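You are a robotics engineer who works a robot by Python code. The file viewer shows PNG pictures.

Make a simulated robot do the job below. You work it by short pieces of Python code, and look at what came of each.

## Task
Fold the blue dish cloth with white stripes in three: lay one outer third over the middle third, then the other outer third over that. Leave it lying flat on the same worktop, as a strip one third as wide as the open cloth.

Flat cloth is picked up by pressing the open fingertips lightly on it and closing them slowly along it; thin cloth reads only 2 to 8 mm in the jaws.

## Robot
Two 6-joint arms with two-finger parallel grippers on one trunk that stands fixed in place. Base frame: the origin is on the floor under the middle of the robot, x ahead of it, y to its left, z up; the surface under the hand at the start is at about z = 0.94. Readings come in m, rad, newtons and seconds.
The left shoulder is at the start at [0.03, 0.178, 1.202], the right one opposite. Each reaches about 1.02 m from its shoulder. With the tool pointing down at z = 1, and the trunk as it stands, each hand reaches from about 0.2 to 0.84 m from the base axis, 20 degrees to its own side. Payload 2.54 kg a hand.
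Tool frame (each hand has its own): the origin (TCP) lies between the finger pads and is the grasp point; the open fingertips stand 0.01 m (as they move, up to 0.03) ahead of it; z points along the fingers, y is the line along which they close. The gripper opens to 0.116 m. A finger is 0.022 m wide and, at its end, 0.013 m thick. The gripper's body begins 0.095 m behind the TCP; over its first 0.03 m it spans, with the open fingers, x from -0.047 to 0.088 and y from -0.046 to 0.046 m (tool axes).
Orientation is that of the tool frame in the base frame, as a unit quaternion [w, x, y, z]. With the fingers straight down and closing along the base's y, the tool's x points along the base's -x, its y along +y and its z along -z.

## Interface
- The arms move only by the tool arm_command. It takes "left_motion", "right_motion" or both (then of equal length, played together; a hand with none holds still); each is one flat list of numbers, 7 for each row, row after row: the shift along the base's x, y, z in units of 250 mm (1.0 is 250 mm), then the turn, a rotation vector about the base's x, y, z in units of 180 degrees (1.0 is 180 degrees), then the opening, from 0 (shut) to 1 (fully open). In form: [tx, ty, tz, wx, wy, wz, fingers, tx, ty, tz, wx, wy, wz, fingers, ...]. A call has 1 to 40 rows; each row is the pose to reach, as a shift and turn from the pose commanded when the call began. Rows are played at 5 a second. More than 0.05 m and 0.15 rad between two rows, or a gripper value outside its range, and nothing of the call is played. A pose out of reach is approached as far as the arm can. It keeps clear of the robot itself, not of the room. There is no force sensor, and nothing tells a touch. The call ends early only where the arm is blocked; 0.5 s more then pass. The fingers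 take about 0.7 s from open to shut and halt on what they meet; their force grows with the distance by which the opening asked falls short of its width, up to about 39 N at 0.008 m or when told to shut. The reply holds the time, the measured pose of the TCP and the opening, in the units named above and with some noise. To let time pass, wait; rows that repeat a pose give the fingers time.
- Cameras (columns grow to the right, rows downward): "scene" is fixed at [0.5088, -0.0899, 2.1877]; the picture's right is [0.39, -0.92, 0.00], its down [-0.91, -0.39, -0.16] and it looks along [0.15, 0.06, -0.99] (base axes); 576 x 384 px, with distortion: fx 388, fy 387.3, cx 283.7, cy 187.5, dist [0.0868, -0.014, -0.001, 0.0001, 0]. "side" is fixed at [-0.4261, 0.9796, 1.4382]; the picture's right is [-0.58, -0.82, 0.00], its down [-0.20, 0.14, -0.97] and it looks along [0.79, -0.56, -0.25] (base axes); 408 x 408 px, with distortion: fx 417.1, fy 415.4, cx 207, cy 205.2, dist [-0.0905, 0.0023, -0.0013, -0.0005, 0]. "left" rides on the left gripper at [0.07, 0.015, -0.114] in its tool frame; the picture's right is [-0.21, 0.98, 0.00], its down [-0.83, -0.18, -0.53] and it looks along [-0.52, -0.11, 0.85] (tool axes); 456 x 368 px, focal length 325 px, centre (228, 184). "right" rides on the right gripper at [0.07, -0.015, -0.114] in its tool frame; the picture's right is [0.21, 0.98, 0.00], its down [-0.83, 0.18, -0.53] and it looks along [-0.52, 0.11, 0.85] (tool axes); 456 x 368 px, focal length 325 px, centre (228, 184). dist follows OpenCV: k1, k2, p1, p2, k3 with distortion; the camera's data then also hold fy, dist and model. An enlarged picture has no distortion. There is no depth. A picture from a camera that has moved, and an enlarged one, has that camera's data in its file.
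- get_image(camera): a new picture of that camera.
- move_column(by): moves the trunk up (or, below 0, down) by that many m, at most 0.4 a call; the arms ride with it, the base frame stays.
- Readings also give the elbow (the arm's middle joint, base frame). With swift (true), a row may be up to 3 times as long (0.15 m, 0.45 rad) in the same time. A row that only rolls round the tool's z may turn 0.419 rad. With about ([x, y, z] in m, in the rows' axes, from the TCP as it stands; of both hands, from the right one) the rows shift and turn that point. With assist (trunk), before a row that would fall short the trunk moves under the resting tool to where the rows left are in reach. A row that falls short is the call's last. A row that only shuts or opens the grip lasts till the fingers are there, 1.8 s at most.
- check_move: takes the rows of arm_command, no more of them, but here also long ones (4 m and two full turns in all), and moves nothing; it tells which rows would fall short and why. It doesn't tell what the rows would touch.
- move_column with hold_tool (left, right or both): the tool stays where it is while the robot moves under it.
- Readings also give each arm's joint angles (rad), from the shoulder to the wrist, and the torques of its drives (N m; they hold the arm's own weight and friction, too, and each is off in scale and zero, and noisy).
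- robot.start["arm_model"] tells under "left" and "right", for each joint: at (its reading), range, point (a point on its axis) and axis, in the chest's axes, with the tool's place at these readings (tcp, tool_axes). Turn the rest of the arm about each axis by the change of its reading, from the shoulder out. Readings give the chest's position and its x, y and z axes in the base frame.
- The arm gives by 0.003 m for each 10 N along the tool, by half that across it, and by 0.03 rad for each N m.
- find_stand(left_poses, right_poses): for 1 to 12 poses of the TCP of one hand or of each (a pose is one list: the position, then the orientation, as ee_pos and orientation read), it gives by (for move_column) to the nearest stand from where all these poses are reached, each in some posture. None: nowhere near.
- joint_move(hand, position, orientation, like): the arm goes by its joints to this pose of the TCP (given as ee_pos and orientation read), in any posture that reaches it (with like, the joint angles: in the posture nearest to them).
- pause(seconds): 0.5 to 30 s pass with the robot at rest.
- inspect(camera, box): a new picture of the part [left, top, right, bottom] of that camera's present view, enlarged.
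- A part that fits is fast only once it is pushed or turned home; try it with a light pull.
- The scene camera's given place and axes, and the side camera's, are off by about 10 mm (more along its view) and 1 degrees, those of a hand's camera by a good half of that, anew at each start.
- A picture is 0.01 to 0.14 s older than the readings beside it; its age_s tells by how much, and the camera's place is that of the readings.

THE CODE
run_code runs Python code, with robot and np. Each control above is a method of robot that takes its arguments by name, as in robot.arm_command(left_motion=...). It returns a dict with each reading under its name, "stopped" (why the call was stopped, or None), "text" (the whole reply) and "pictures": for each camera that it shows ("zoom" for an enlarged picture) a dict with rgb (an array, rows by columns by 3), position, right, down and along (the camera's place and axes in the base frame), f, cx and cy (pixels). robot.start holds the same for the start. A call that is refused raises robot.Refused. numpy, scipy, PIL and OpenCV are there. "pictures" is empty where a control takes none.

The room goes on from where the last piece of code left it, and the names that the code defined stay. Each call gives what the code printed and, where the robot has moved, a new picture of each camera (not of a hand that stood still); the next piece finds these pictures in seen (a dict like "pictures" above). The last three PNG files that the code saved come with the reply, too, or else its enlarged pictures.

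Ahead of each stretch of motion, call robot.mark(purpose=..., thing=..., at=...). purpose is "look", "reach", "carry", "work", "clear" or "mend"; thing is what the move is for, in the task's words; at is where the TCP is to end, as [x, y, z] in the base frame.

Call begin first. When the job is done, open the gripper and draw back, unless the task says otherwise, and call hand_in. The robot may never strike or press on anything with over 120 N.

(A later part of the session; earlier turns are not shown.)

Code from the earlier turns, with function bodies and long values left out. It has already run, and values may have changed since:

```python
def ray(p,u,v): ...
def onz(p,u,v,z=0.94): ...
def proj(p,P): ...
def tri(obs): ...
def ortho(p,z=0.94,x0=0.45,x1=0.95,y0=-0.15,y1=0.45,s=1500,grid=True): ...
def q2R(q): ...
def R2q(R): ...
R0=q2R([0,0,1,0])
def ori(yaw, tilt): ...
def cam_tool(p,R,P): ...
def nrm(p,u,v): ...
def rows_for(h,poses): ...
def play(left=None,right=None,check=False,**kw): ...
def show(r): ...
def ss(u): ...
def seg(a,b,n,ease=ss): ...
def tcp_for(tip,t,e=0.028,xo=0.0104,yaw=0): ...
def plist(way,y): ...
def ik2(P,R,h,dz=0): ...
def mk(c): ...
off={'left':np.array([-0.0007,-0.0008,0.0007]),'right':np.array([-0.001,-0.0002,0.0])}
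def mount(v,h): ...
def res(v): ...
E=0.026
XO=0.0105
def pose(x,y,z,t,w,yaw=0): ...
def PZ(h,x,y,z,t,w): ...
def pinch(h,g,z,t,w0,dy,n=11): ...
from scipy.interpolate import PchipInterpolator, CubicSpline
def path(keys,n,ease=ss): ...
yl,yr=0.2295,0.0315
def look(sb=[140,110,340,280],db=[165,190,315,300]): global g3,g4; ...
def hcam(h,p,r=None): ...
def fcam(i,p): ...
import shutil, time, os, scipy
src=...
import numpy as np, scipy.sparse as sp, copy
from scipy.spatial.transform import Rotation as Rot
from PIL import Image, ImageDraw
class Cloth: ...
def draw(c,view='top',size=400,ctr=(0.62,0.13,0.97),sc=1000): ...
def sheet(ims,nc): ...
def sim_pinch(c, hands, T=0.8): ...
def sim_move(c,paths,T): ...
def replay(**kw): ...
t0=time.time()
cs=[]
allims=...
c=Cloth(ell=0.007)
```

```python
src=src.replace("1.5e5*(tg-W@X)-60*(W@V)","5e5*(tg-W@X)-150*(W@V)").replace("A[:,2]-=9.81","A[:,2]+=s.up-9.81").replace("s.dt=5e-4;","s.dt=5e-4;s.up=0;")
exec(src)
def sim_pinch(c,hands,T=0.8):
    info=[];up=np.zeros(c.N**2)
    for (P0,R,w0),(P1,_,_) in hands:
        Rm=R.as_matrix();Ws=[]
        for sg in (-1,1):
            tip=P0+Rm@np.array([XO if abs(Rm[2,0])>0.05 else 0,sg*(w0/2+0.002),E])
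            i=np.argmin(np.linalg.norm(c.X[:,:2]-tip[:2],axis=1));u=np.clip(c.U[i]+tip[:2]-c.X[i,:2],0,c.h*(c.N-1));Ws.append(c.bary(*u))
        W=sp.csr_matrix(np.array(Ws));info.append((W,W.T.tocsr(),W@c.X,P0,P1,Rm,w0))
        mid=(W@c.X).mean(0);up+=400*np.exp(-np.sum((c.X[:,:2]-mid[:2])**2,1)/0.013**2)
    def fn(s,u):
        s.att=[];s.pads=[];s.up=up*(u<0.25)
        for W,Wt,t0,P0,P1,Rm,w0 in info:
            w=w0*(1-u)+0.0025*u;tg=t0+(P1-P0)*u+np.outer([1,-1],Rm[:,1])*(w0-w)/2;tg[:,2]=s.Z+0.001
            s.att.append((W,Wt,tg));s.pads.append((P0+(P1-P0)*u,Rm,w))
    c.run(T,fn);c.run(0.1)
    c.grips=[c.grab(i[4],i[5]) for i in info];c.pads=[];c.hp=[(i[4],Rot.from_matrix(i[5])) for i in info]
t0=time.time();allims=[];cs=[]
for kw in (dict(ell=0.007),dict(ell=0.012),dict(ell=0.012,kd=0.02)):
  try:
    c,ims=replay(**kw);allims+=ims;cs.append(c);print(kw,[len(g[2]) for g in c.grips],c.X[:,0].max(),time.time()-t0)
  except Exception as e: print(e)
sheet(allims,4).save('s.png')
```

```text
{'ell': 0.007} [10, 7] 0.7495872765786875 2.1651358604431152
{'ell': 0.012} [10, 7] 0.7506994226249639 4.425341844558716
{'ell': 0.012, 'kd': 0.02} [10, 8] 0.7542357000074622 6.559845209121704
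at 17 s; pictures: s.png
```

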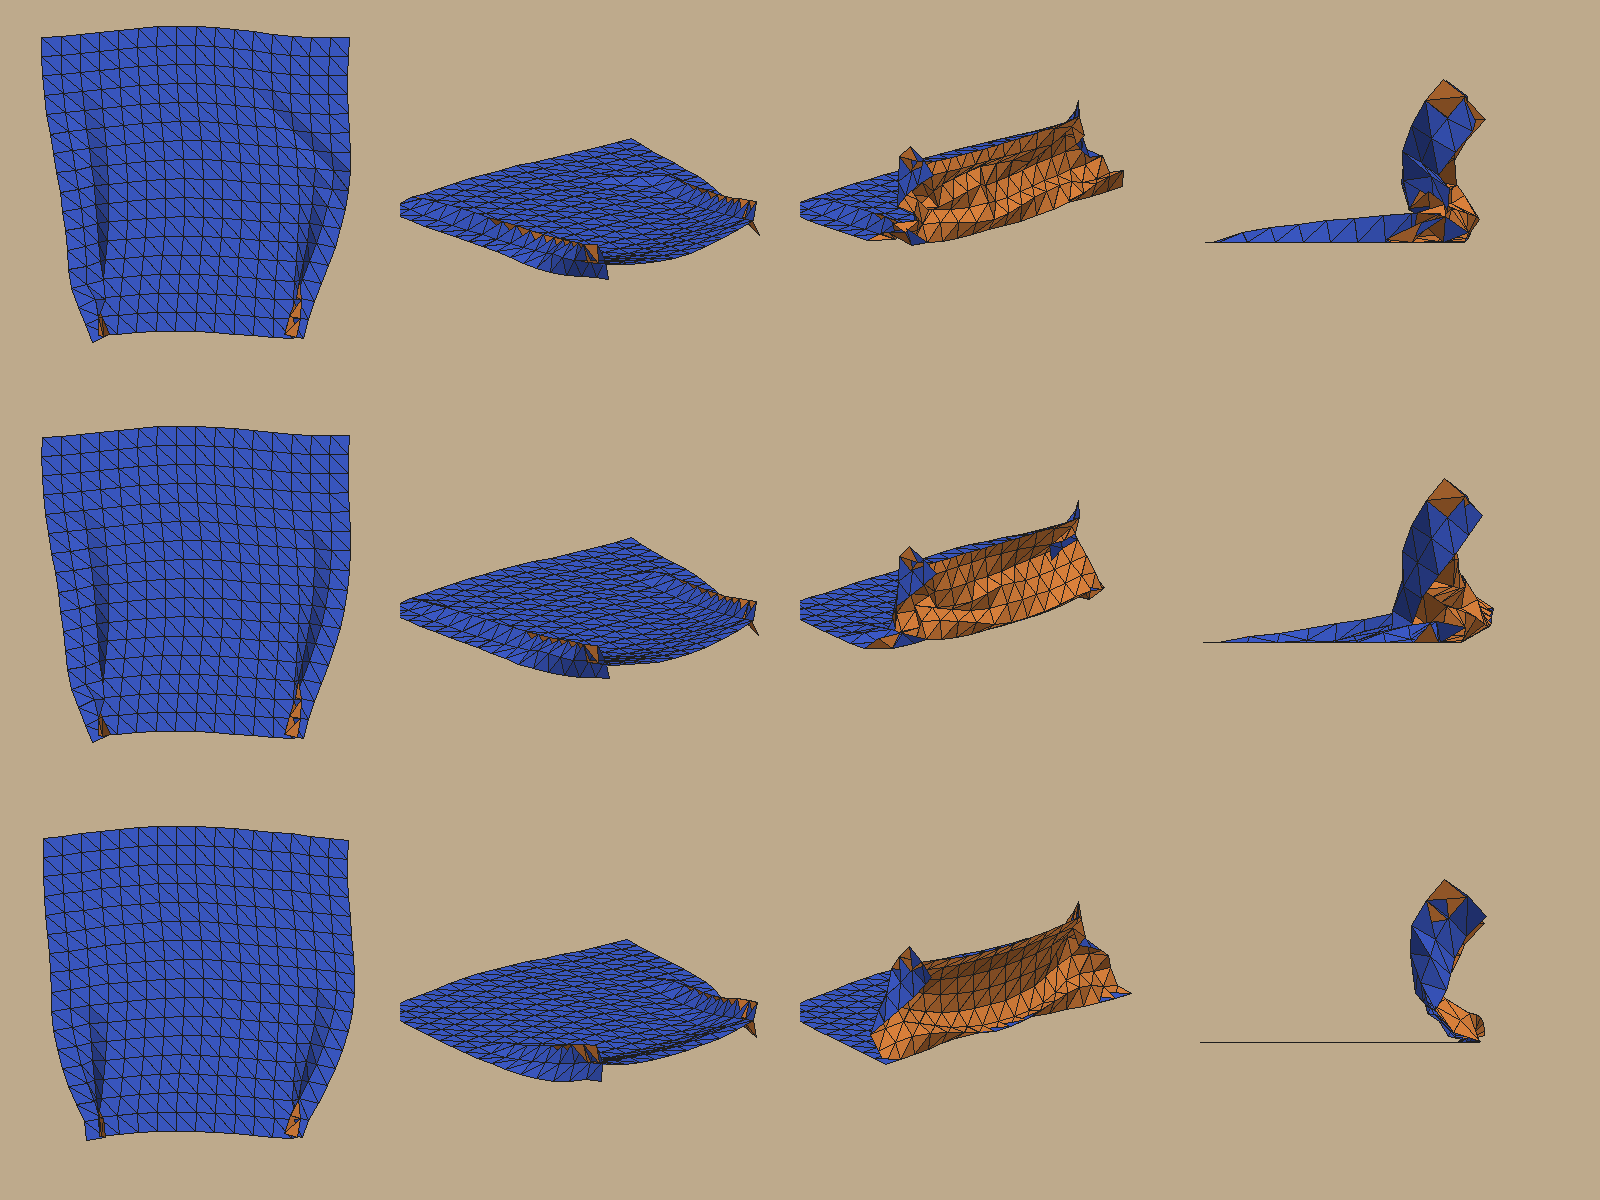

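```python
def sideedge(c,j):
    return c.X.reshape(c.N,c.N,3)[:,j]
def score(c):
    s=0
    for j,pts in ((-1,[(0.569,0.276,0.945),(0.609,0.267,0.994),(0.589,0.272,0.969),(0.737,0.274,0.942),(0.65,0.27,0.942),(0.6,0.273,0.942)]),(0,[(0.570,-0.028,0.946),(0.601,-0.011,0.998),(0.586,-0.02,0.972),(0.733,-0.027,0.942),(0.65,-0.028,0.942),(0.6,-0.028,0.942)])):
        e=sideedge(c,j);e=np.concatenate([np.linspace(e[i],e[i+1],6) for i in range(len(e)-1)])
        s+=sum(np.min(np.sum((e-p)**2,1)) for p in pts)
    return np.sqrt(s/12)*1000
resu=[]
t0=time.time()
for N in (13,17):
  for ell in (0.010,0.016,0.022):
    for k,kd in ((6e5,1),(1e5,1),(3e4,1),(3e5,0.01)):
        try:
            kw=dict(N=N,ell=ell,k=k,kd=kd);c,ims=replay(**kw);resu.append((score(c),kw,c,ims));print(kw,round(resu[-1][0],1))
        except Exception as e: print(kw,'x')
print(time.time()-t0)
resu.sort(key=lambda a:a[0]);sheet(sum([a[3] for a in resu[:4]],[]),4).save('s.png')
```

```text
{'N': 13, 'ell': 0.01, 'k': 600000.0, 'kd': 1} 26.3
{'N': 13, 'ell': 0.01, 'k': 100000.0, 'kd': 1} 35.4
{'N': 13, 'ell': 0.01, 'k': 30000.0, 'kd': 1} x
{'N': 13, 'ell': 0.01, 'k': 300000.0, 'kd': 0.01} 15.3
{'N': 13, 'ell': 0.016, 'k': 600000.0, 'kd': 1} 15.4
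{'N': 13, 'ell': 0.016, 'k': 100000.0, 'kd': 1} 13.7
{'N': 13, 'ell': 0.016, 'k': 30000.0, 'kd': 1} x
{'N': 13, 'ell': 0.016, 'k': 300000.0, 'kd': 0.01} 13.6
{'N': 13, 'ell': 0.022, 'k': 600000.0, 'kd': 1} 18.8
{'N': 13, 'ell': 0.022, 'k': 100000.0, 'kd': 1} 12.7
{'N': 13, 'ell': 0.022, 'k': 30000.0, 'kd': 1} x
{'N': 13, 'ell': 0.022, 'k': 300000.0, 'kd': 0.01} 16.4
{'N': 17, 'ell': 0.01, 'k': 600000.0, 'kd': 1} 23.0
{'N': 17, 'ell': 0.01, 'k': 100000.0, 'kd': 1} 14.6
{'N': 17, 'ell': 0.01, 'k': 30000.0, 'kd': 1} 12.0
{'N': 17, 'ell': 0.01, 'k': 300000.0, 'kd': 0.01} 19.3
{'N': 17, 'ell': 0.016, 'k': 600000.0, 'kd': 1} 19.4
{'N': 17, 'ell': 0.016, 'k': 100000.0, 'kd': 1} 9.7
{'N': 17, 'ell': 0.016, 'k': 30000.0, 'kd': 1} 10.7
{'N': 17, 'ell': 0.016, 'k': 300000.0, 'kd': 0.01} 13.5
{'N': 17, 'ell': 0.022, 'k': 600000.0, 'kd': 1} 10.4
{'N': 17, 'ell': 0.022, 'k': 100000.0, 'kd': 1} 11.0
{'N': 17, 'ell': 0.022, 'k': 30000.0, 'kd': 1} 11.6
{'N': 17, 'ell': 0.022, 'k': 300000.0, 'kd': 0.01} 12.9
43.16986036300659
at 17 s; pictures: s.png
```

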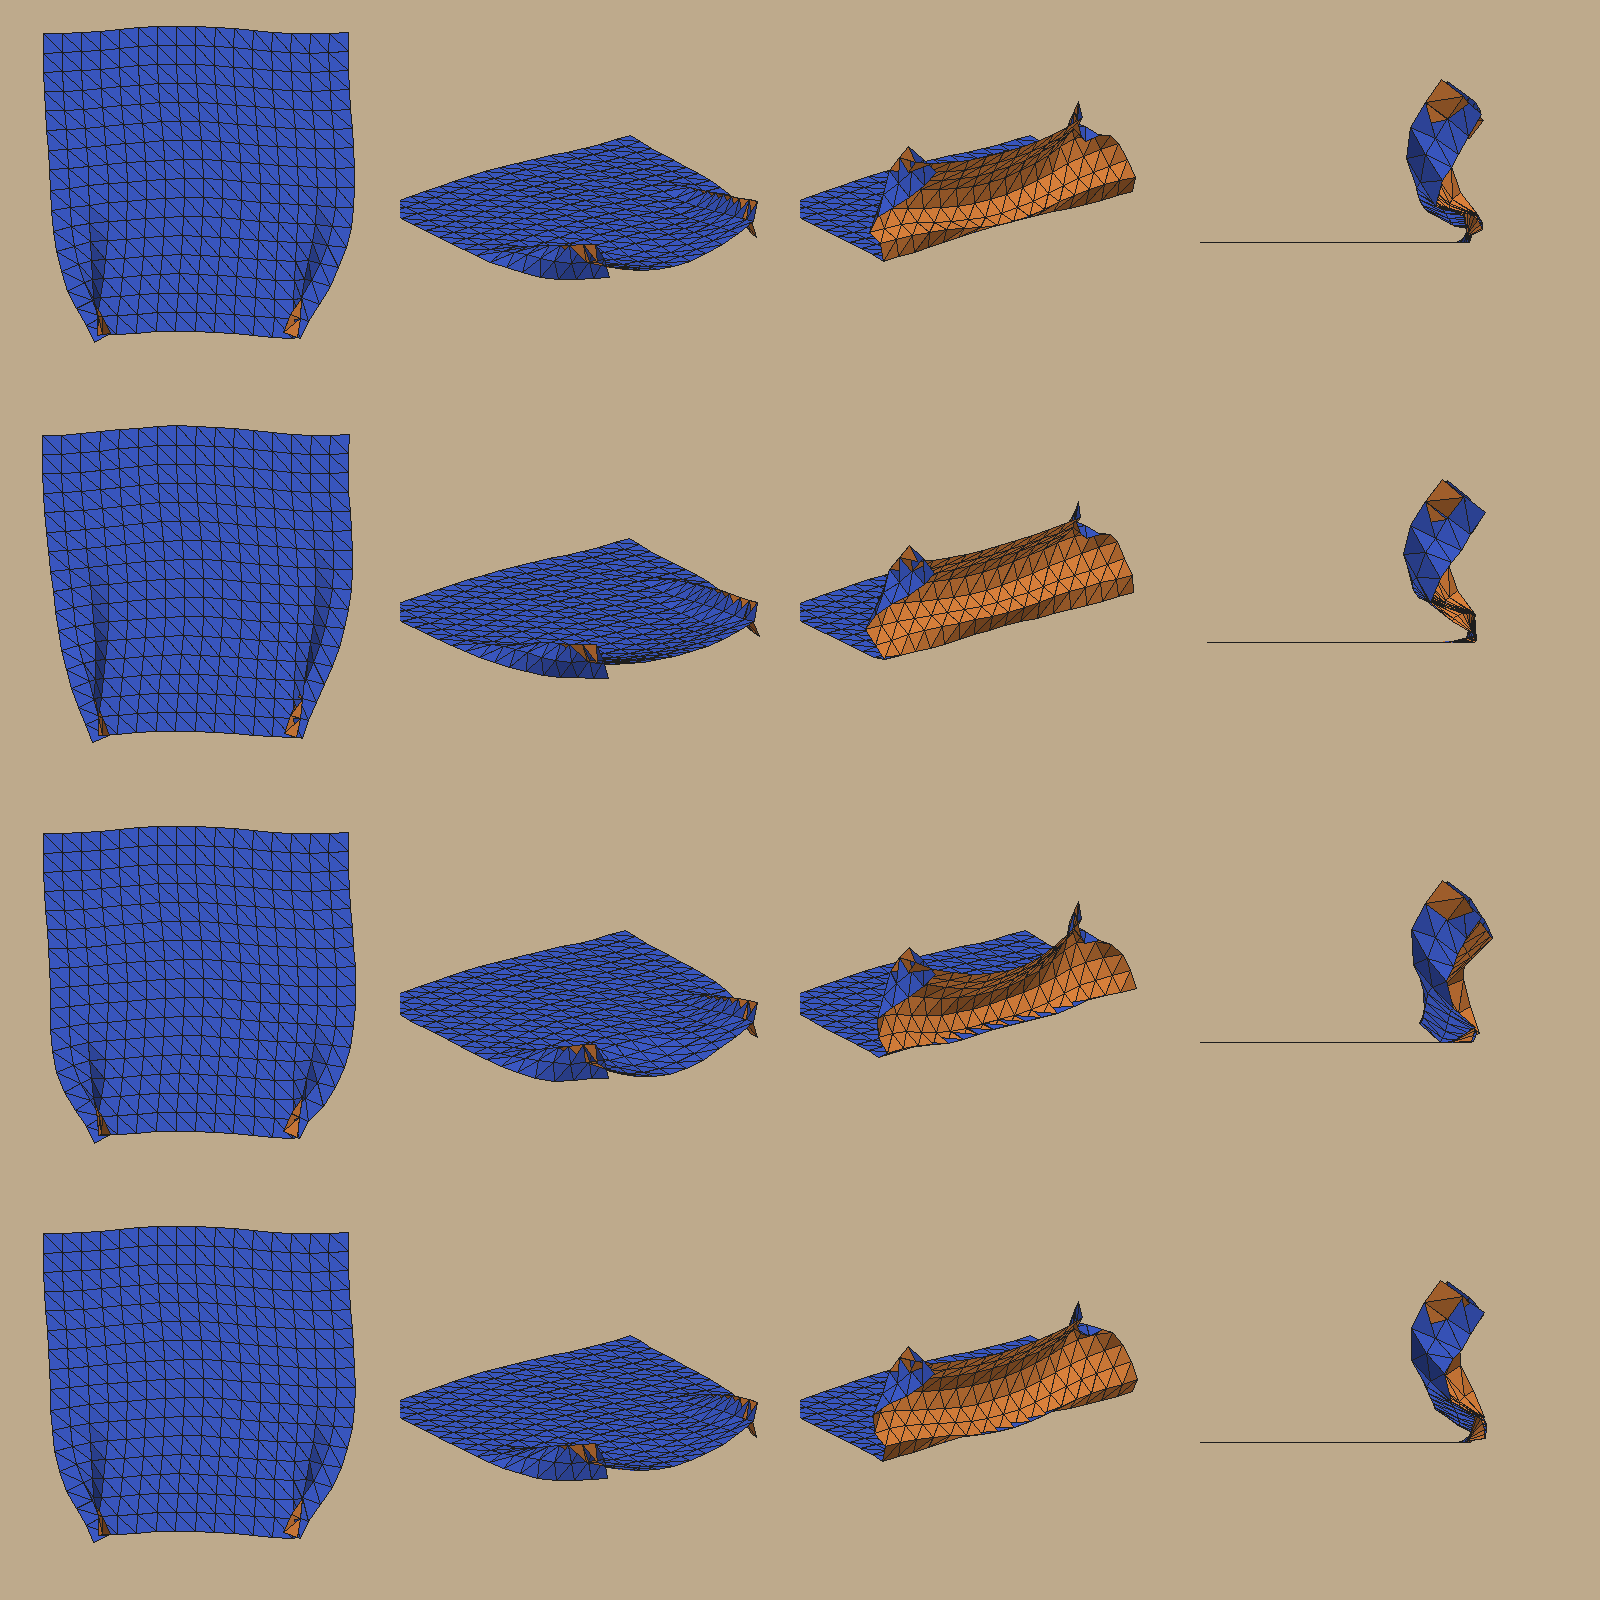

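```python
import copy
ens=[]
for kw in (dict(ell=0.016,k=1e5),dict(ell=0.016,k=1e5,diag=1,seed=1),dict(ell=0.022,k=3e5,diag=2,seed=2),dict(ell=0.012,k=5e4,diag=1,seed=3),dict(ell=0.009,k=4e4,diag=2,seed=4),dict(ell=0.018,k=2e5,N=15,seed=5)):
    c,ims=replay(**kw);ens.append(c);print(kw,round(score(c),1))
def gpose(h,x,y,z,t,yaw=0,lean=0,w=0,xo=None):
    sg=1 if h=='left' else -1
    R=Rot.from_euler('y',-t,degrees=True)*Rot.from_euler('x',-sg*lean,degrees=True)*Rot.from_euler('z',sg*yaw,degrees=True)*R0
    return (np.array([x,y,z])-R.apply([XO if xo is None else xo,0,E]),R,w)
def gpath(keys,n,ease=ss):
    K=np.array(keys,float)  # x,dy,z,t,yaw,lean
    d=np.r_[0,np.cumsum(np.linalg.norm(np.diff(K*[1,1,1,0.001,0.001,0.001],axis=0),axis=1)+1e-4)];d/=d[-1]
    f=PchipInterpolator(d,K);return [f(ease(i/n)) for i in range(1,n+1)]
def both(pp,yl,yr): return [[gpose('left',p[0],yl+p[1],p[2],*p[3:]) for p in pp],[gpose('right',p[0],yr-p[1],p[2],*p[3:]) for p in pp]]
def sim_release(c,T=0.3):
    c.att=[]
    def fn(s,u): s.pads=[(P,R.as_matrix(),0.003+0.04*u) for P,R in s.hp]
    c.run(T,fn);c.pads=[];c.run(0.8)
def summary(c):
    G=c.X.reshape(c.N,c.N,3);n=np.cross(c.X[c.T[:,1]]-c.X[c.T[:,0]],c.X[c.T[:,2]]-c.X[c.T[:,0]])[:,2]
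    u=c.U[c.T].mean(1)[:,0];bad=int(np.sum((u<0.07)&(n>0)))
    return 'fold %.3f edge %.3f far %.3f bad %2d zmax %.0f'%(G[:,:,0].min(0).mean(),G[0,:,0].mean(),G[-1,:,0].mean(),bad,(c.X[:,2].max()-c.Z)*1000)
start=(0.585,0.005,1.025,-12,0,0)
def trial(name,keys,T=2.0):
    ims=[];pre=[];print(name)
    for c0 in ens:
        c=copy.deepcopy(c0);sim_move(c,both(gpath([start]+keys,16),yl,yr),T);pre.append(draw(c,'y',size=260,sc=1100,ctr=(0.63,0.13,1.0)));sim_release(c);print('   ',summary(c));ims.append(draw(c,'top',size=260,sc=750,ctr=(0.64,0.13,0.97)))
    return pre+ims
A=trial('simple',[(0.61,0.008,0.995,-20,0,0),(0.625,0.008,0.965,-23,0,0)])
A+=trial('far',[(0.625,0.008,1.0,-20,0,0),(0.66,0.008,0.975,-23,0,0)])
A+=trial('yaw90',[(0.57,0.015,1.025,-15,45,0),(0.585,0.02,1.005,-20,90,0),(0.625,0.02,0.965,-23,90,0)],3)
sheet(A,6).save('s.png')
```

```text
{'ell': 0.016, 'k': 100000.0} 9.7
{'ell': 0.016, 'k': 100000.0, 'diag': 1, 'seed': 1} 17.5
{'ell': 0.022, 'k': 300000.0, 'diag': 2, 'seed': 2} 11.1
{'ell': 0.012, 'k': 50000.0, 'diag': 1, 'seed': 3} 15.7
{'ell': 0.009, 'k': 40000.0, 'diag': 2, 'seed': 4} 18.7
{'ell': 0.018, 'k': 200000.0, 'N': 15, 'seed': 5} 9.2
simple
    fold 0.578 edge 0.594 far 0.750 bad 96 zmax 11
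    fold 0.569 edge 0.611 far 0.751 bad 67 zmax 32
    fold 0.575 edge 0.626 far 0.746 bad 64 zmax 18
    fold 0.568 edge 0.605 far 0.760 bad 65 zmax 19
    fold 0.568 edge 0.606 far 0.760 bad 64 zmax 0
    fold 0.571 edge 0.650 far 0.746 bad 28 zmax 19
far
    fold 0.587 edge 0.647 far 0.751 bad 64 zmax 19
    fold 0.580 edge 0.641 far 0.751 bad 64 zmax 0
    fold 0.594 edge 0.663 far 0.746 bad 68 zmax 42
    fold 0.589 edge 0.665 far 0.760 bad 43 zmax 17
    fold 0.589 edge 0.642 far 0.760 bad 64 zmax 12
    fold 0.593 edge 0.633 far 0.746 bad 67 zmax 21
yaw90
    fold 0.559 edge 0.605 far 0.750 bad 60 zmax 19
    fold 0.559 edge 0.597 far 0.750 bad 64 zmax 0
    fold 0.579 edge 0.637 far 0.745 bad 68 zmax 26
    fold 0.568 edge 0.611 far 0.760 bad 67 zmax 12
    fold 0.568 edge 0.633 far 0.760 bad 48 zmax 19
    fold 0.582 edge 0.645 far 0.745 bad 44 zmax 28
at 17 s; pictures: s.png
```

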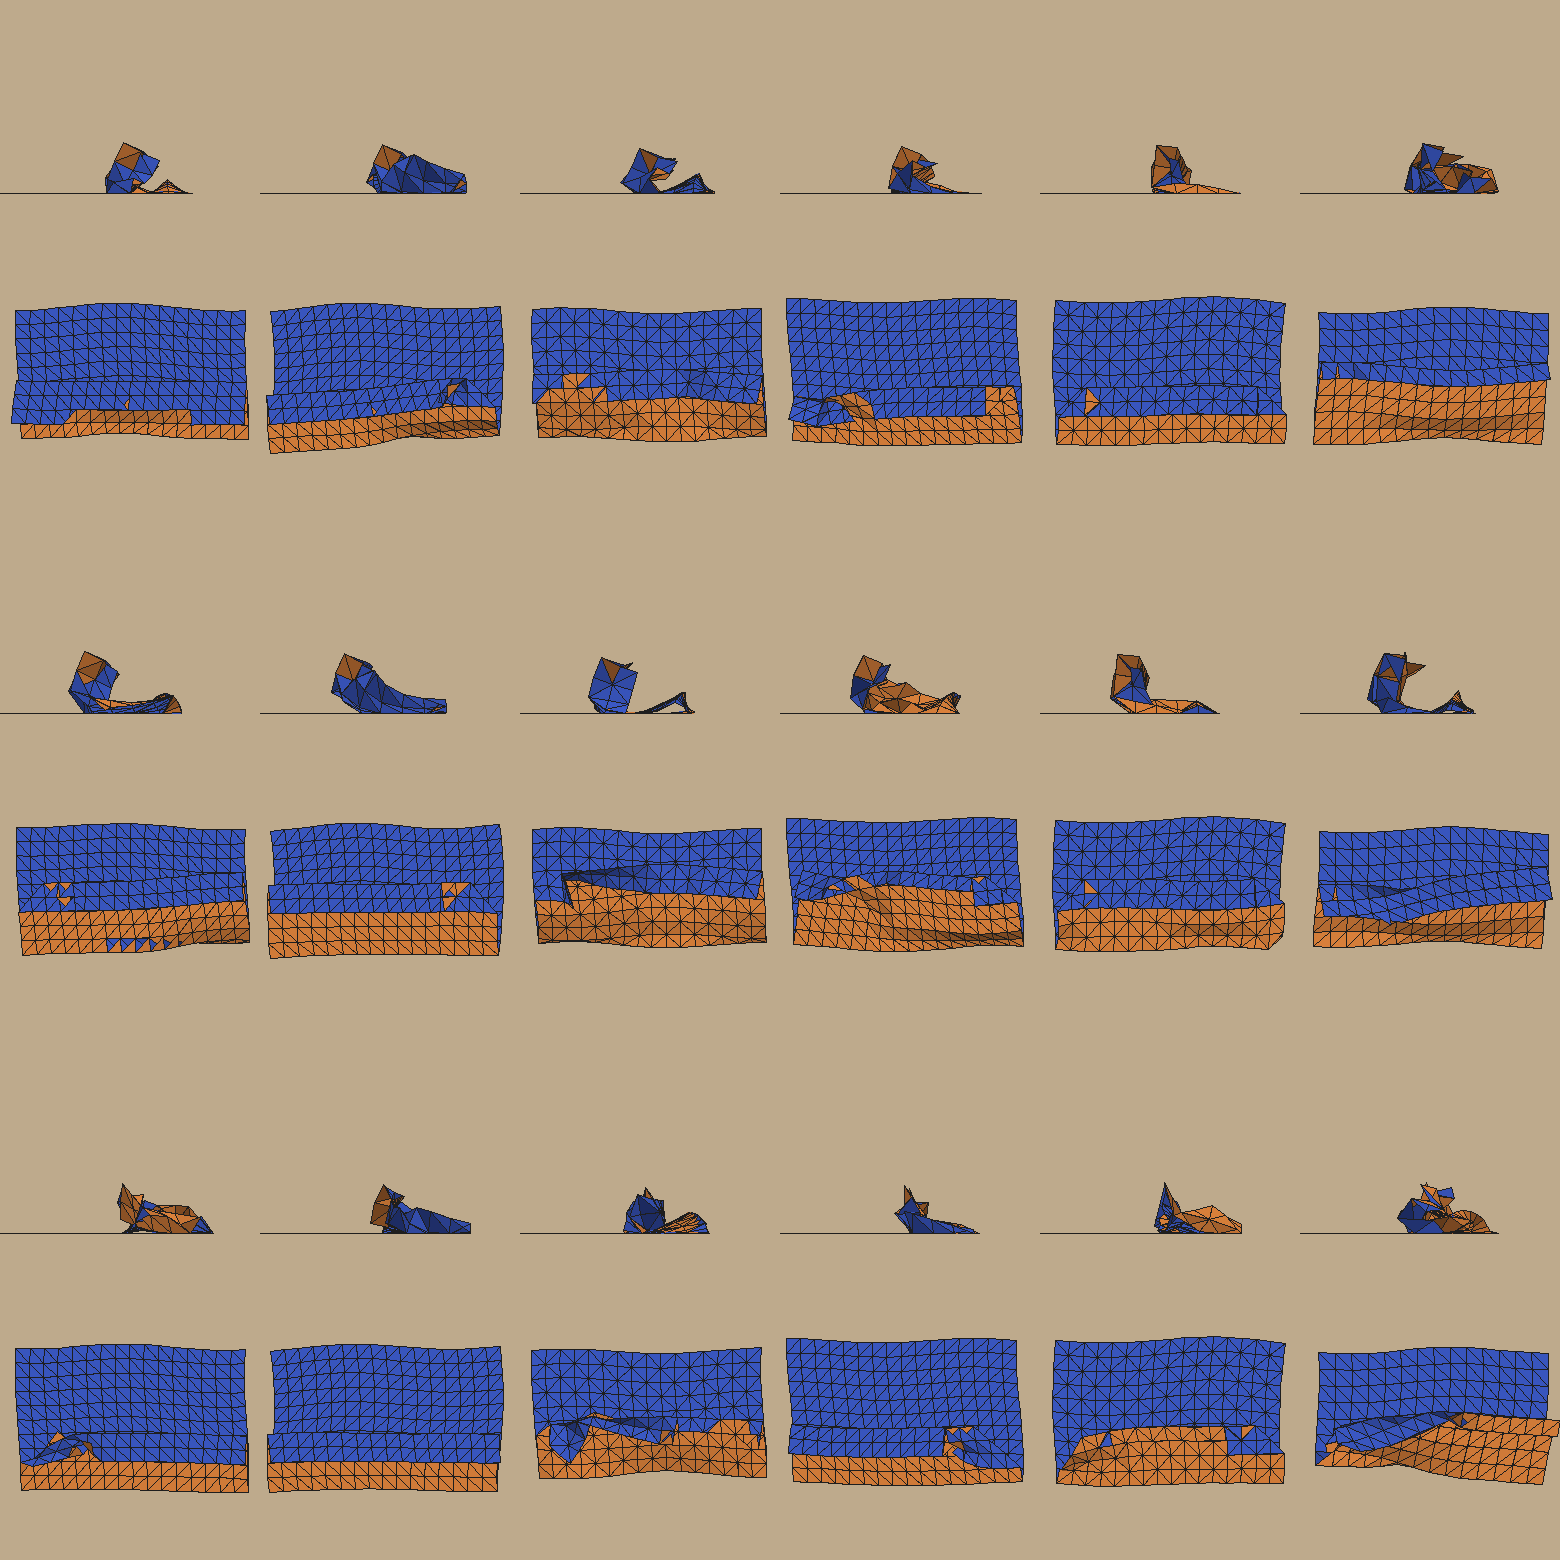

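```python
src=src.replace("            V+=dt*A\n","""            if s.boxes:
                Sx=s.S@X;F=np.zeros_like(Sx);hit=False
                for P,R,w in s.boxes:
                    l=(Sx-P)@R;ay=np.abs(l[:,1])
                    m=np.nonzero((np.abs(l[:,0])<0.012)&(l[:,2]<0.027)&(l[:,2]>-0.04)&(ay>w/2)&(ay<w/2+0.014))[0]
                    if len(m):
                        q=l[m];pn=np.stack([0.012-np.abs(q[:,0]),ay[m]-w/2,w/2+0.014-ay[m],0.027-q[:,2]],1);j=pn.argmin(1);p=np.minimum(pn.min(1),0.0015)
                        nl=np.zeros((len(m),3));nl[:,0]=np.sign(q[:,0])*(j==0);nl[:,1]=np.sign(q[:,1])*((j==2)*1.0-(j==1));nl[:,2]=j==3
                        nw=nl@R.T;vn=((s.S@V)[m]*nw).sum(1)
                        F[m]+=nw*np.maximum(0,p*(1e5-1e5*2*np.clip(vn,-1,0.4)))[:,None];hit=True
                if hit: A+=s.St@F
            V+=dt*A
""").replace("s.att=[];s.pads=[];s.front=0.517","s.att=[];s.pads=[];s.front=0.517;s.boxes=[];s.S=sp.vstack([sp.identity(n),abs(s.D)*0.5]).tocsr();s.St=s.S.T.tocsr()")
exec(src)
KW=(dict(ell=0.016,k=1e5),dict(ell=0.016,k=1e5,diag=1,seed=1),dict(ell=0.022,k=3e5,diag=2,seed=2),dict(ell=0.012,k=5e4,diag=1,seed=3),dict(ell=0.009,k=4e4,diag=2,seed=4),dict(ell=0.018,k=2e5,N=15,seed=5))
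ens=[replay(**kw)[0] for kw in KW]
def sim_release(c,T=0.3,away=(0.03,0,0.03),w1=0.04):
    c.att=[]
    def fn(s,u): s.boxes=[(P,R.as_matrix(),0.005+w1*u) for P,R in s.hp]
    c.run(T,fn)
    aw=np.array(away)
    def fn(s,u): s.boxes=[(P+aw*[1,sg,1]*u,R.as_matrix(),0.005+w1) for (P,R),sg in zip(s.hp,(1,-1))]
    c.run(0.4,fn);c.boxes=[];c.run(0.4)
def wristok(h,P,R):
    W=np.array(P)-R.apply([0,0,0.245]);d=W[:2]-[0.03,0.178 if h=='left' else -0.178];d/=np.linalg.norm(d)
    return np.degrees(np.arccos(R.apply([0,0,1])[:2]@d))
for key in [(0.625,0.02,0.975,-20,90,25),(0.625,0.02,0.975,-12,90,50),(0.625,0.02,0.975,-22,45,15)]:
    b=both([key],yl,yr);print(key,wristok('left',*b[0][0][:2]),wristok('right',*b[1][0][:2]),b[0][0][1].apply([0,0,1]).round(2))
```

```text
(0.625, 0.02, 0.975, -20, 90, 25) 114.52032893796789 105.53919530566193 [-0.31 -0.42 -0.85]
(0.625, 0.02, 0.975, -12, 90, 50) 116.00145248013676 99.4246466275526 [-0.13 -0.77 -0.63]
(0.625, 0.02, 0.975, -22, 45, 15) 114.066213331754 108.43752066976448 [-0.36 -0.26 -0.9 ]
at 17 s; pictures: none, as the robot has not moved
```

```python
def trial(name,keys,T=2.0,E_=None,**rk):
    ims=[];pre=[];print(name)
    for c0 in (E_ or ens):
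        c=copy.deepcopy(c0);sim_move(c,both(gpath([start]+keys,16),yl,yr),T);pre.append(draw(c,'side',size=260,sc=850,ctr=(0.6,0.13,0.97)));sim_release(c,**rk);print('   ',summary(c));ims.append(draw(c,'top',size=260,sc=750,ctr=(0.64,0.13,0.97)))
    return pre+ims
A=trial('yaw90 lean45',[(0.55,0.012,1.025,-10,45,20),(0.56,0.02,1.025,-12,90,45),(0.60,0.022,1.0,-12,90,45),(0.62,0.022,0.98,-12,90,45)],3)
A+=trial('yaw90 lean45 high',[(0.55,0.012,1.025,-10,45,20),(0.56,0.02,1.025,-12,90,45),(0.61,0.022,1.01,-12,90,45)],3)
A+=trial('high release',[(0.61,0.008,1.03,-23,0,0),(0.63,0.008,1.02,-24,0,0)],1.5)
sheet(A,6).save('s.png')
```

```text
yaw90 lean45
    fold 0.561 edge 0.610 far 0.750 bad 63 zmax 20
    fold 0.559 edge 0.661 far 0.750 bad  8 zmax 16
    fold 0.556 edge 0.664 far 0.747 bad  0 zmax 20
    fold 0.568 edge 0.634 far 0.760 bad 50 zmax 29
    fold 0.568 edge 0.635 far 0.760 bad 54 zmax 26
    fold 0.559 edge 0.661 far 0.745 bad  8 zmax 21
yaw90 lean45 high
    fold 0.563 edge 0.597 far 0.750 bad 75 zmax 19
    fold 0.562 edge 0.665 far 0.750 bad 12 zmax 19
    fold 0.556 edge 0.642 far 0.746 bad 32 zmax 20
    fold 0.569 edge 0.599 far 0.760 bad 72 zmax 19
    fold 0.568 edge 0.600 far 0.760 bad 73 zmax 31
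    fold 0.560 edge 0.663 far 0.745 bad  9 zmax 21
high release
    fold 0.578 edge 0.597 far 0.750 bad 96 zmax 0
    fold 0.579 edge 0.595 far 0.751 bad 100 zmax 19
    fold 0.579 edge 0.598 far 0.746 bad 96 zmax 18
    fold 0.588 edge 0.610 far 0.760 bad 93 zmax 19
    fold 0.587 edge 0.607 far 0.760 bad 95 zmax 29
    fold 0.581 edge 0.581 far 0.746 bad 84 zmax 21
at 17 s; pictures: s.png
```

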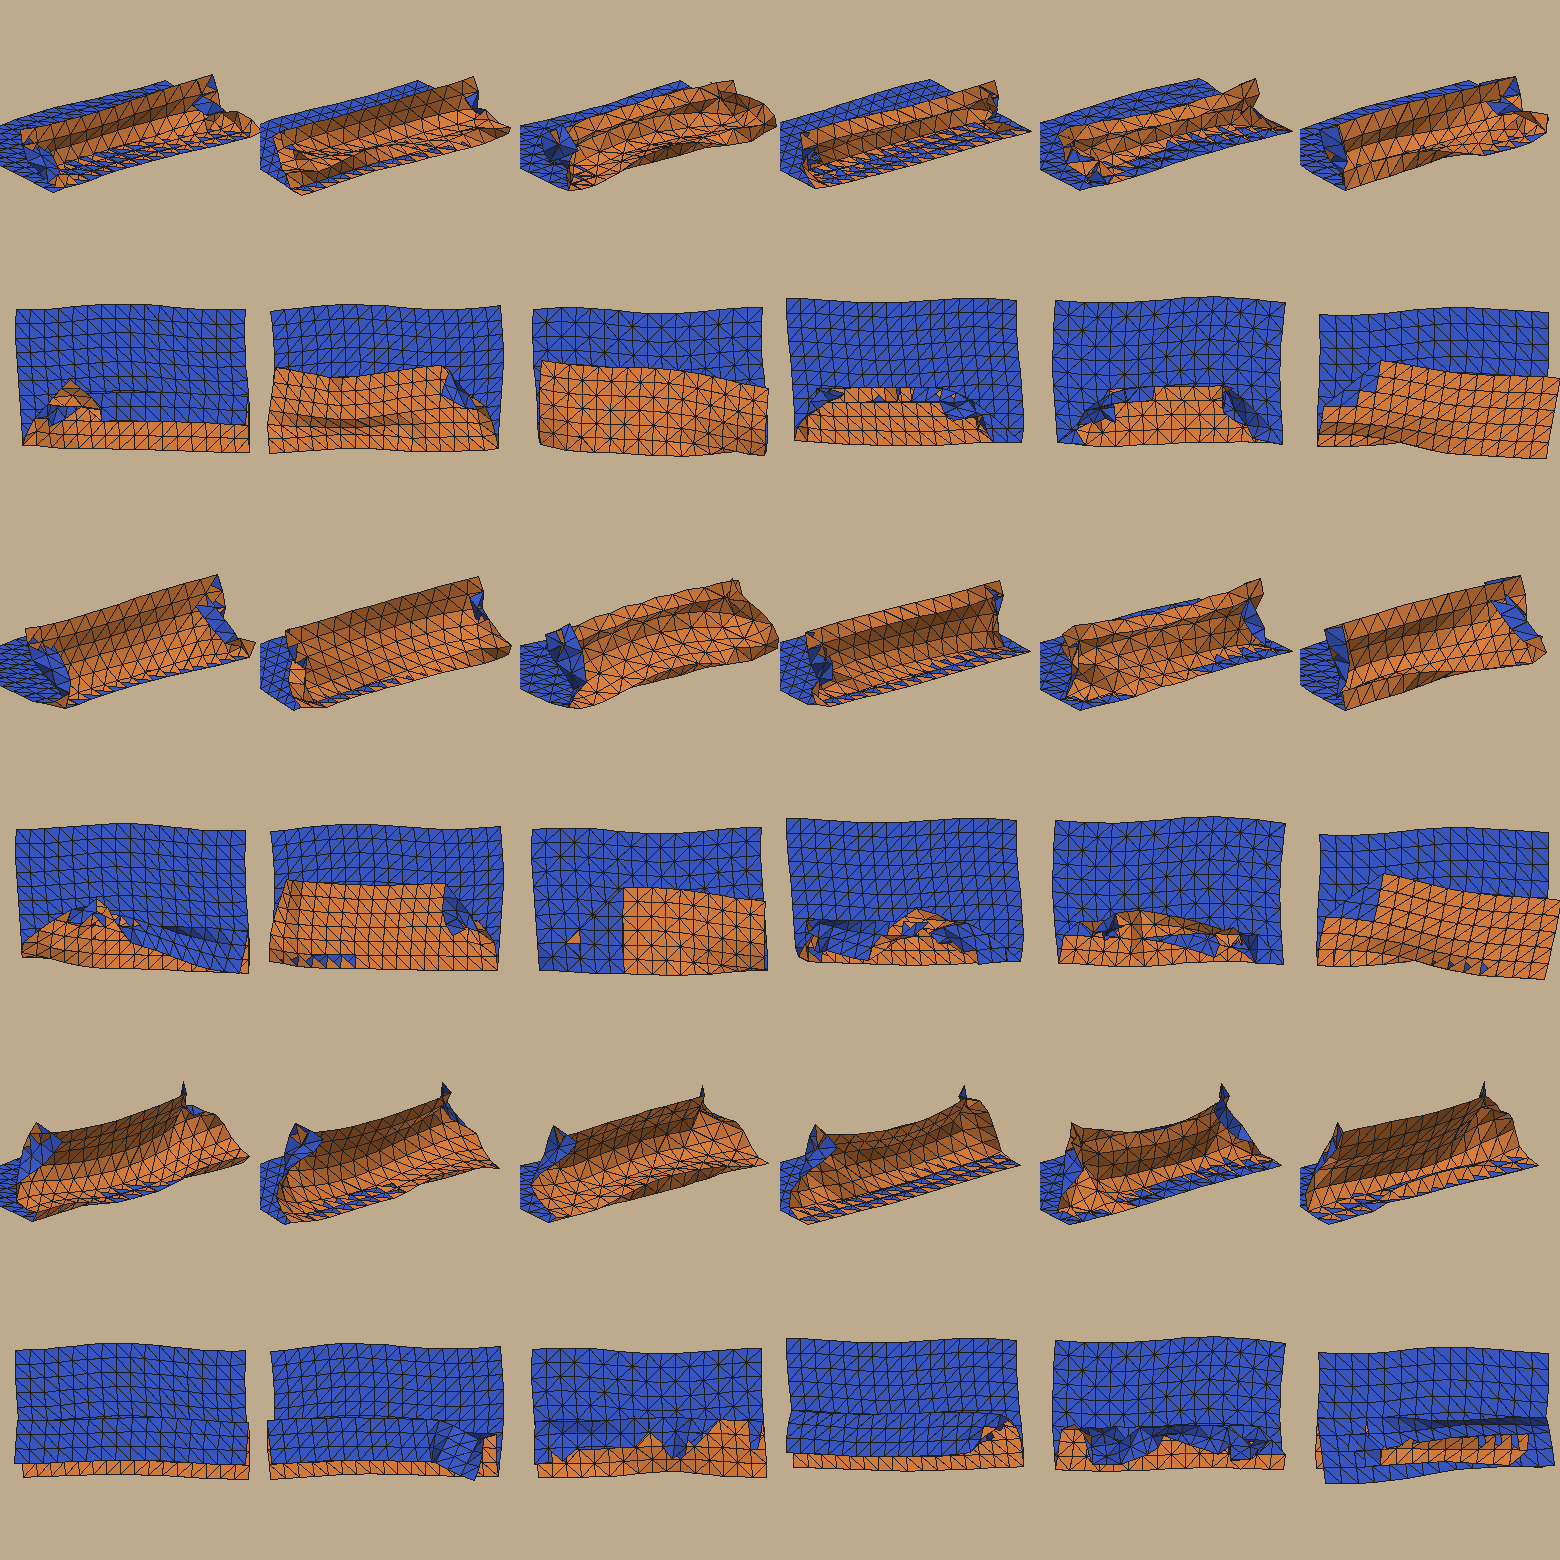

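```python
def tlimit(yaw,lean,x=0.62,dy=0.02):
    for t in range(-30,30):
        b=both([(x,dy,0.975,t,yaw,lean)],yl,yr)
        if wristok('left',*b[0][0][:2])<112.5: return t
for lean in (15,30,45,60): print(lean,tlimit(90,lean))
A=[]
for yaw,lean in ((120,30),(120,45),(150,45)):
    t=tlimit(yaw,lean)
    A+=trial(f'yaw{yaw} lean{lean}',[(0.545,0.01,1.025,-5,45,lean/2),(0.55,0.018,1.025,t/2,90,lean),(0.595,0.02,1.0,t,yaw,lean),(0.62,0.02,0.972,t,yaw,lean)],3)
sheet(A,6).save('s.png')
```

```text
15 -20
30 -15
45 -8
60 4
yaw120 lean30
    fold 0.556 edge 0.647 far 0.750 bad 27 zmax 27
    fold 0.560 edge 0.645 far 0.751 bad 34 zmax 34
    fold 0.556 edge 0.664 far 0.746 bad  0 zmax 20
    fold 0.568 edge 0.628 far 0.760 bad 53 zmax 24
    fold 0.569 edge 0.635 far 0.760 bad 40 zmax 23
    fold 0.551 edge 0.637 far 0.745 bad 16 zmax 33
yaw120 lean45
    fold 0.559 edge 0.667 far 0.750 bad  6 zmax 18
    fold 0.559 edge 0.654 far 0.750 bad  8 zmax 21
    fold 0.539 edge 0.634 far 0.747 bad  0 zmax 15
    fold 0.560 edge 0.648 far 0.760 bad 10 zmax 18
    fold 0.568 edge 0.626 far 0.760 bad 47 zmax 22
    fold 0.551 edge 0.652 far 0.745 bad  4 zmax 17
yaw150 lean45
    fold 0.557 edge 0.655 far 0.750 bad  8 zmax 18
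    fold 0.551 edge 0.634 far 0.750 bad  4 zmax 33
    fold 0.538 edge 0.632 far 0.747 bad  0 zmax 18
    fold 0.550 edge 0.636 far 0.760 bad 10 zmax 18
    fold 0.569 edge 0.626 far 0.760 bad 46 zmax 19
    fold 0.547 edge 0.633 far 0.746 bad  4 zmax 21
at 17 s; pictures: s.png
```

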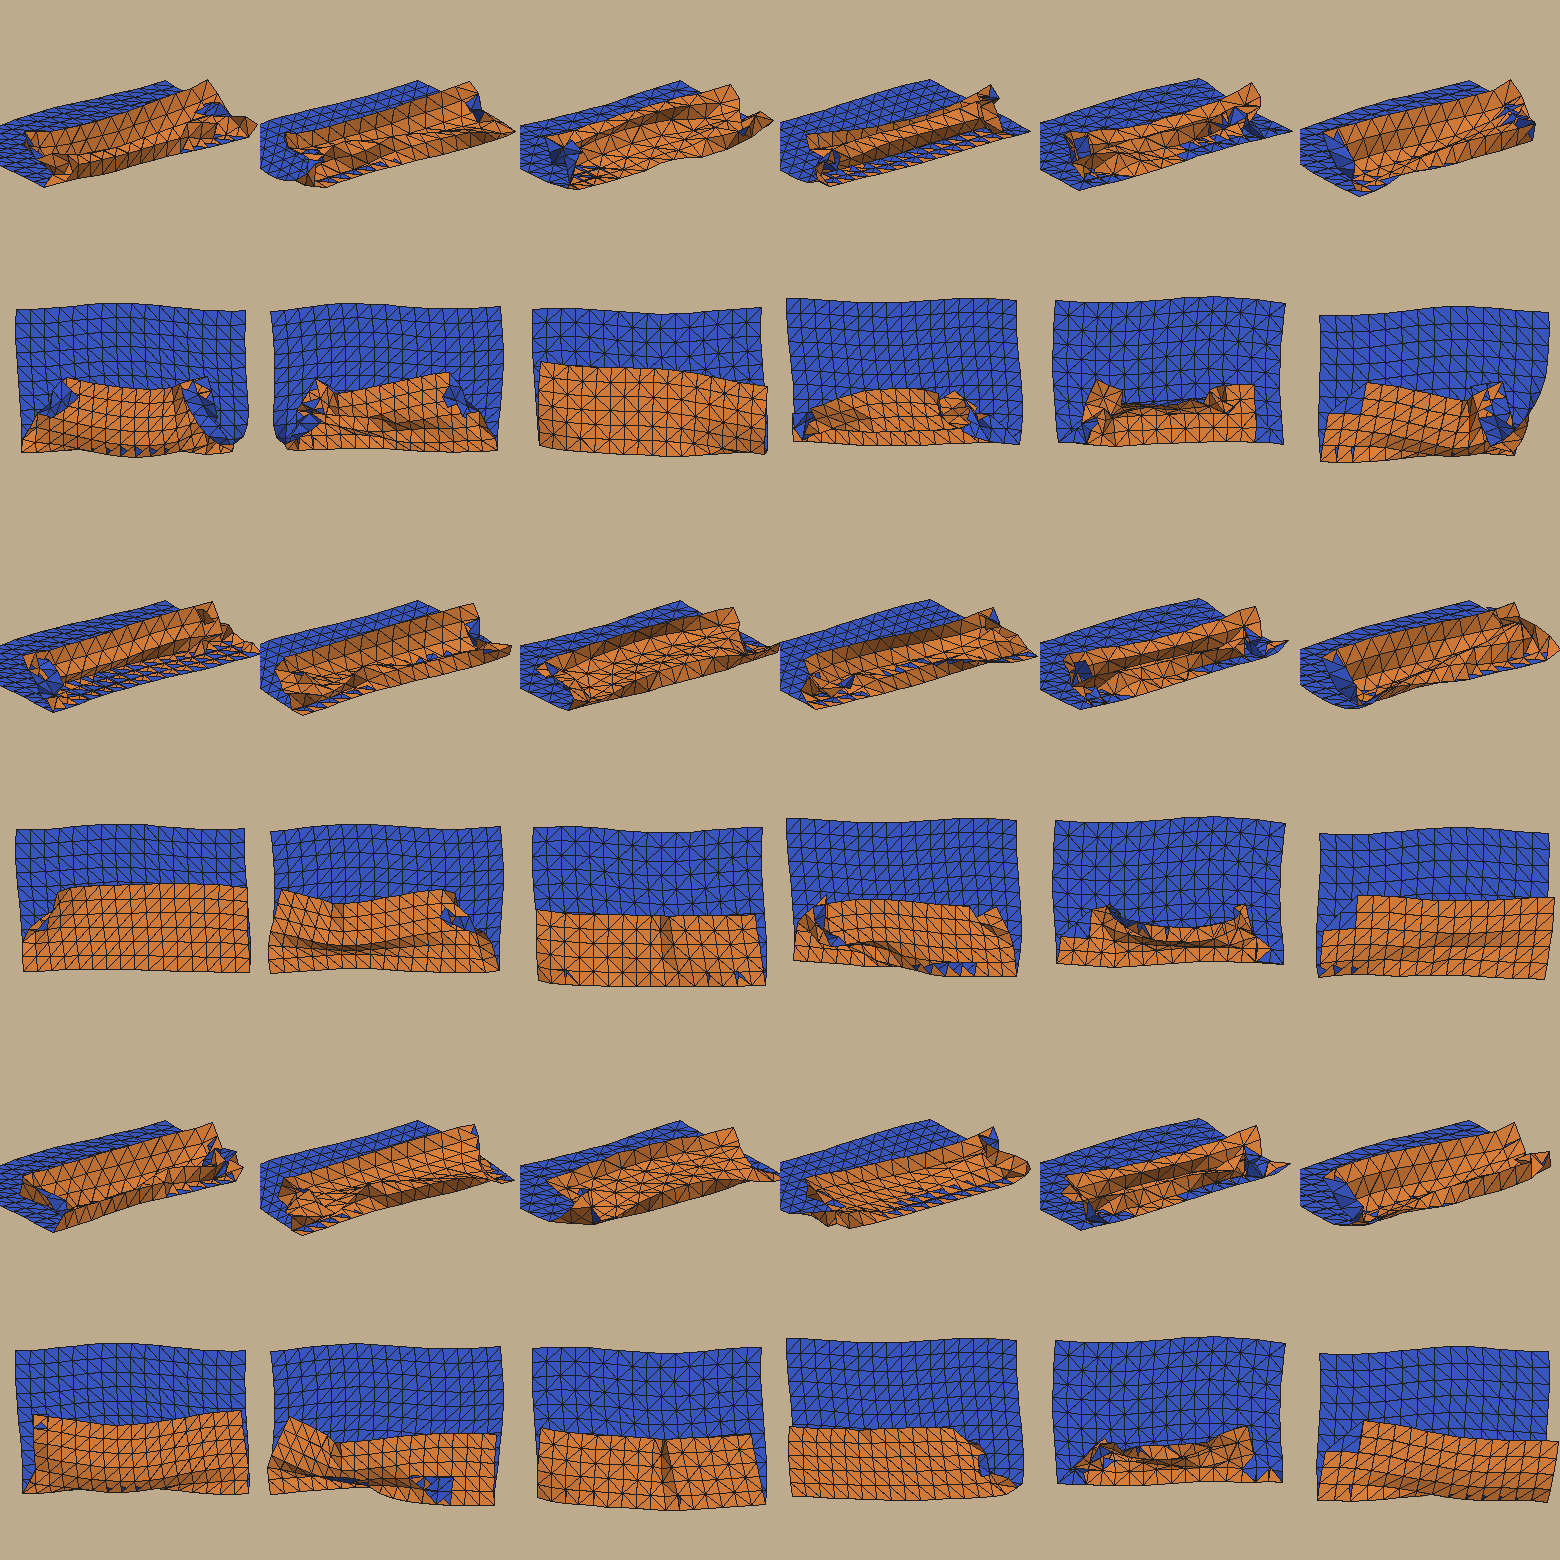

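```python
import multiprocessing as mp, pickle
def pmap(fn,items):
    # two forked workers, results through files
    pids=[]
    for w in range(2):
        pid=os.fork()
        if pid==0:
            try:
                out=[]
                for i in range(w,len(items),2):
                    try: out.append((i,fn(items[i])))
                    except Exception as e: out.append((i,None))
                pickle.dump(out,open(f'w{w}.pkl','wb'))
            finally: os._exit(0)
        pids.append(pid)
    for p in pids: os.waitpid(p,0)
    out=sum([pickle.load(open(f'w{w}.pkl','rb')) for w in range(2)],[]);return [o for i,o in sorted(out,key=lambda a:a[0])]
rng=np.random.default_rng(0)
def rkw(i): return dict(N=int(rng.choice([15,16,17,19])),ell=float(np.round(rng.uniform(0.009,0.026),4)),k=float(np.round(10**rng.uniform(4.6,5.8),-3)),kd=float(rng.choice([1,1,0.2,0.05])),mu=float(np.round(rng.uniform(0.3,0.9),2)),diag=int(rng.integers(3)),seed=int(i),x0=0.541)
kws=[rkw(i) for i in range(80)]
t0=time.time();sc_=pmap(lambda kw:score(replay(**kw)[0]),kws);print(time.time()-t0)
rank=sorted([(s,i) for i,s in enumerate(sc_) if s is not None])
for s,i in rank[:14]: print(round(s,1),kws[i])
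```

```text
102.91971254348755
9.6 {'N': 16, 'ell': 0.0237, 'k': 455000.0, 'kd': 1.0, 'mu': 0.51, 'diag': 1, 'seed': 37, 'x0': 0.541}
10.0 {'N': 17, 'ell': 0.0259, 'k': 548000.0, 'kd': 1.0, 'mu': 0.75, 'diag': 1, 'seed': 17, 'x0': 0.541}
10.2 {'N': 19, 'ell': 0.0112, 'k': 49000.0, 'kd': 1.0, 'mu': 0.82, 'diag': 0, 'seed': 49, 'x0': 0.541}
10.4 {'N': 17, 'ell': 0.0118, 'k': 457000.0, 'kd': 1.0, 'mu': 0.77, 'diag': 0, 'seed': 74, 'x0': 0.541}
10.4 {'N': 17, 'ell': 0.0211, 'k': 523000.0, 'kd': 1.0, 'mu': 0.74, 'diag': 0, 'seed': 19, 'x0': 0.541}
10.6 {'N': 16, 'ell': 0.018, 'k': 349000.0, 'kd': 1.0, 'mu': 0.55, 'diag': 0, 'seed': 18, 'x0': 0.541}
10.7 {'N': 17, 'ell': 0.0214, 'k': 217000.0, 'kd': 1.0, 'mu': 0.32, 'diag': 2, 'seed': 24, 'x0': 0.541}
10.7 {'N': 16, 'ell': 0.0184, 'k': 205000.0, 'kd': 1.0, 'mu': 0.39, 'diag': 2, 'seed': 31, 'x0': 0.541}
10.8 {'N': 16, 'ell': 0.02, 'k': 216000.0, 'kd': 0.2, 'mu': 0.34, 'diag': 1, 'seed': 76, 'x0': 0.541}
10.8 {'N': 16, 'ell': 0.0258, 'k': 66000.0, 'kd': 1.0, 'mu': 0.78, 'diag': 2, 'seed': 53, 'x0': 0.541}
11.1 {'N': 17, 'ell': 0.0176, 'k': 319000.0, 'kd': 0.05, 'mu': 0.85, 'diag': 0, 'seed': 62, 'x0': 0.541}
11.1 {'N': 16, 'ell': 0.0146, 'k': 540000.0, 'kd': 1.0, 'mu': 0.61, 'diag': 0, 'seed': 73, 'x0': 0.541}
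11.3 {'N': 16, 'ell': 0.0252, 'k': 158000.0, 'kd': 1.0, 'mu': 0.56, 'diag': 2, 'seed': 16, 'x0': 0.541}
11.4 {'N': 16, 'ell': 0.0237, 'k': 277000.0, 'kd': 0.05, 'mu': 0.76, 'diag': 0, 'seed': 63, 'x0': 0.541}
at 17 s; pictures: none, as the robot has not moved
```

```python
def toCmd(b):
    return [(P-off['left'],R,w) for P,R,w in b[0]],[(P-off['right'],R,w) for P,R,w in b[1]]
for yaw,lean in ((120,45),(135,45),(150,45),(135,55),(135,35)):
    t=tlimit(yaw,lean)
    keys=[start,(0.545,0.01,1.025,-5,45,lean/2),(0.55,0.018,1.025,min(t/2,0)+3,90,lean),(0.595,0.02,1.0,t,yaw,lean),(0.62,0.02,0.972,t,yaw,lean)]
    b=toCmd(both(gpath(keys,30),yl,yr));print(yaw,lean,t,play(*b,check=True))
```

```text
120 45 -8 every row is in reach
135 45 -8 every row is in reach
150 45 -8 every row is in reach
135 55 -1 every row is in reach
135 35 -13 every row is in reach
at 17 s; pictures: scene, side
```

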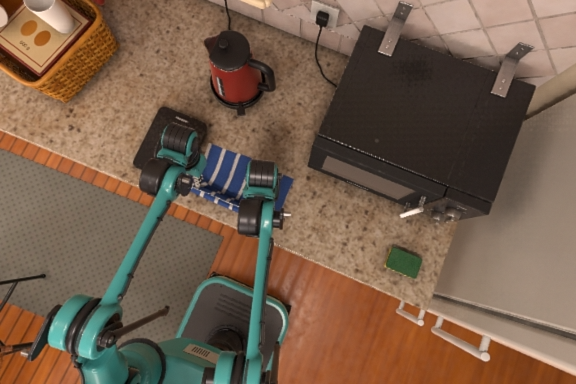

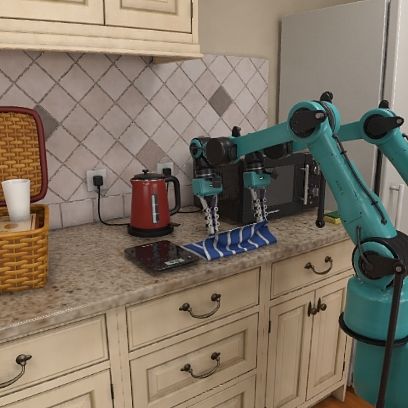

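```python
sel=[37,49,74,19,18,24,31,73]
ens=pmap(lambda i:replay(**kws[i])[0],sel)
def flapcost(c,ufl=0.075):
    G=c.X.reshape(c.N,c.N,3);n=np.cross(c.X[c.T[:,1]]-c.X[c.T[:,0]],c.X[c.T[:,2]]-c.X[c.T[:,0]]);n=n[:,2]/np.linalg.norm(n,axis=1)
    u=c.U[c.T].mean(1)[:,0];bad=np.sum(((1+n)/2)[u<ufl])*c.h**2/2/(0.305*0.1)+np.sum(((1-n)/2)[u>0.125])*c.h**2/2/(0.305*0.1)
    far=G[-1,:,0];ideal_x=np.where(c.U[:,0].reshape(c.N,c.N)<0.1,far-0.205+(0.1-c.U[:,0].reshape(c.N,c.N)),far-(0.305-c.U[:,0].reshape(c.N,c.N)))
    ex=np.sqrt(np.mean(((G[:,:,0]-ideal_x)[:5])**2));ey=np.sqrt(np.mean((G[:5,:,1]-G[-1,:,1])**2))
    return bad,ex,ey,np.mean(c.X[:,2]-c.Z)
def mkkeys(v):
    x1,z1,x2,z2,x3,z3,yaw,lean,dy,y2=v;t=float(np.interp(lean,[15,30,45,60,70],[-20,-15,-8,4,15]))
    return [start,(x1,0.004,z1,min(t/2,0)-2,y2/2,lean/2),(x2,dy,z2,t*0.7+1,y2,lean),((x2+x3)/2+0.005,dy,(z2+z3)/2+0.008,t,(y2+2*yaw)/3,lean),(x3,dy,z3,t,yaw,lean)]
def runv(a):
    v,i=a;c=copy.deepcopy(ens[i]);sim_move(c,both(gpath(mkkeys(v),20),yl,yr),2.0);p=copy.deepcopy(c.X);sim_release(c);c.pre=p;return c
def cost(c):
    b,ex,ey,zz=flapcost(c);return b*100+ex*1000+ey*700+zz*3000
def showv(vs,name='s.png'):
    A=[]
    for v in vs:
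        cs=pmap(runv,[(v,i) for i in range(len(ens))]);print(v,np.round([cost(c) for c in cs]),np.round(np.mean([flapcost(c) for c in cs],0),3))
        A+=[draw(c,'top',size=200,sc=580,ctr=(0.64,0.13,0.97)) for c in cs]
    sheet(A,len(ens)).save(name)
t0=time.time()
showv([(0.55,1.025,0.55,1.02,0.62,0.972,135,45,0.004,90),(0.55,1.025,0.55,1.02,0.62,0.972,150,45,0.004,90),(0.55,1.025,0.55,1.02,0.62,0.972,135,58,0.004,90),(0.54,1.02,0.53,1.02,0.615,0.972,165,55,0.004,100),(0.55,1.025,0.55,1.02,0.62,0.972,120,45,0.004,90),(0.55,1.025,0.55,1.02,0.605,0.995,150,50,0.004,90)]);print(time.time()-t0)
```

```text
Traceback (most recent call last):
  File "code32", line 3, in <module>
    ens=pmap(lambda i:replay(**kws[i])[0],sel)
  File "code30", line 18, in pmap
    out=sum([pickle.load(open(f'w{w}.pkl','rb')) for w in range(2)],[]);return [o for i,o in sorted(out,key=lambda a:a[0])]
             ~~~~~~~~~~~^^^^^^^^^^^^^^^^^^^^^^^^
EOFError: Ran out of input
at 17 s; pictures: none, as the robot has not moved
```

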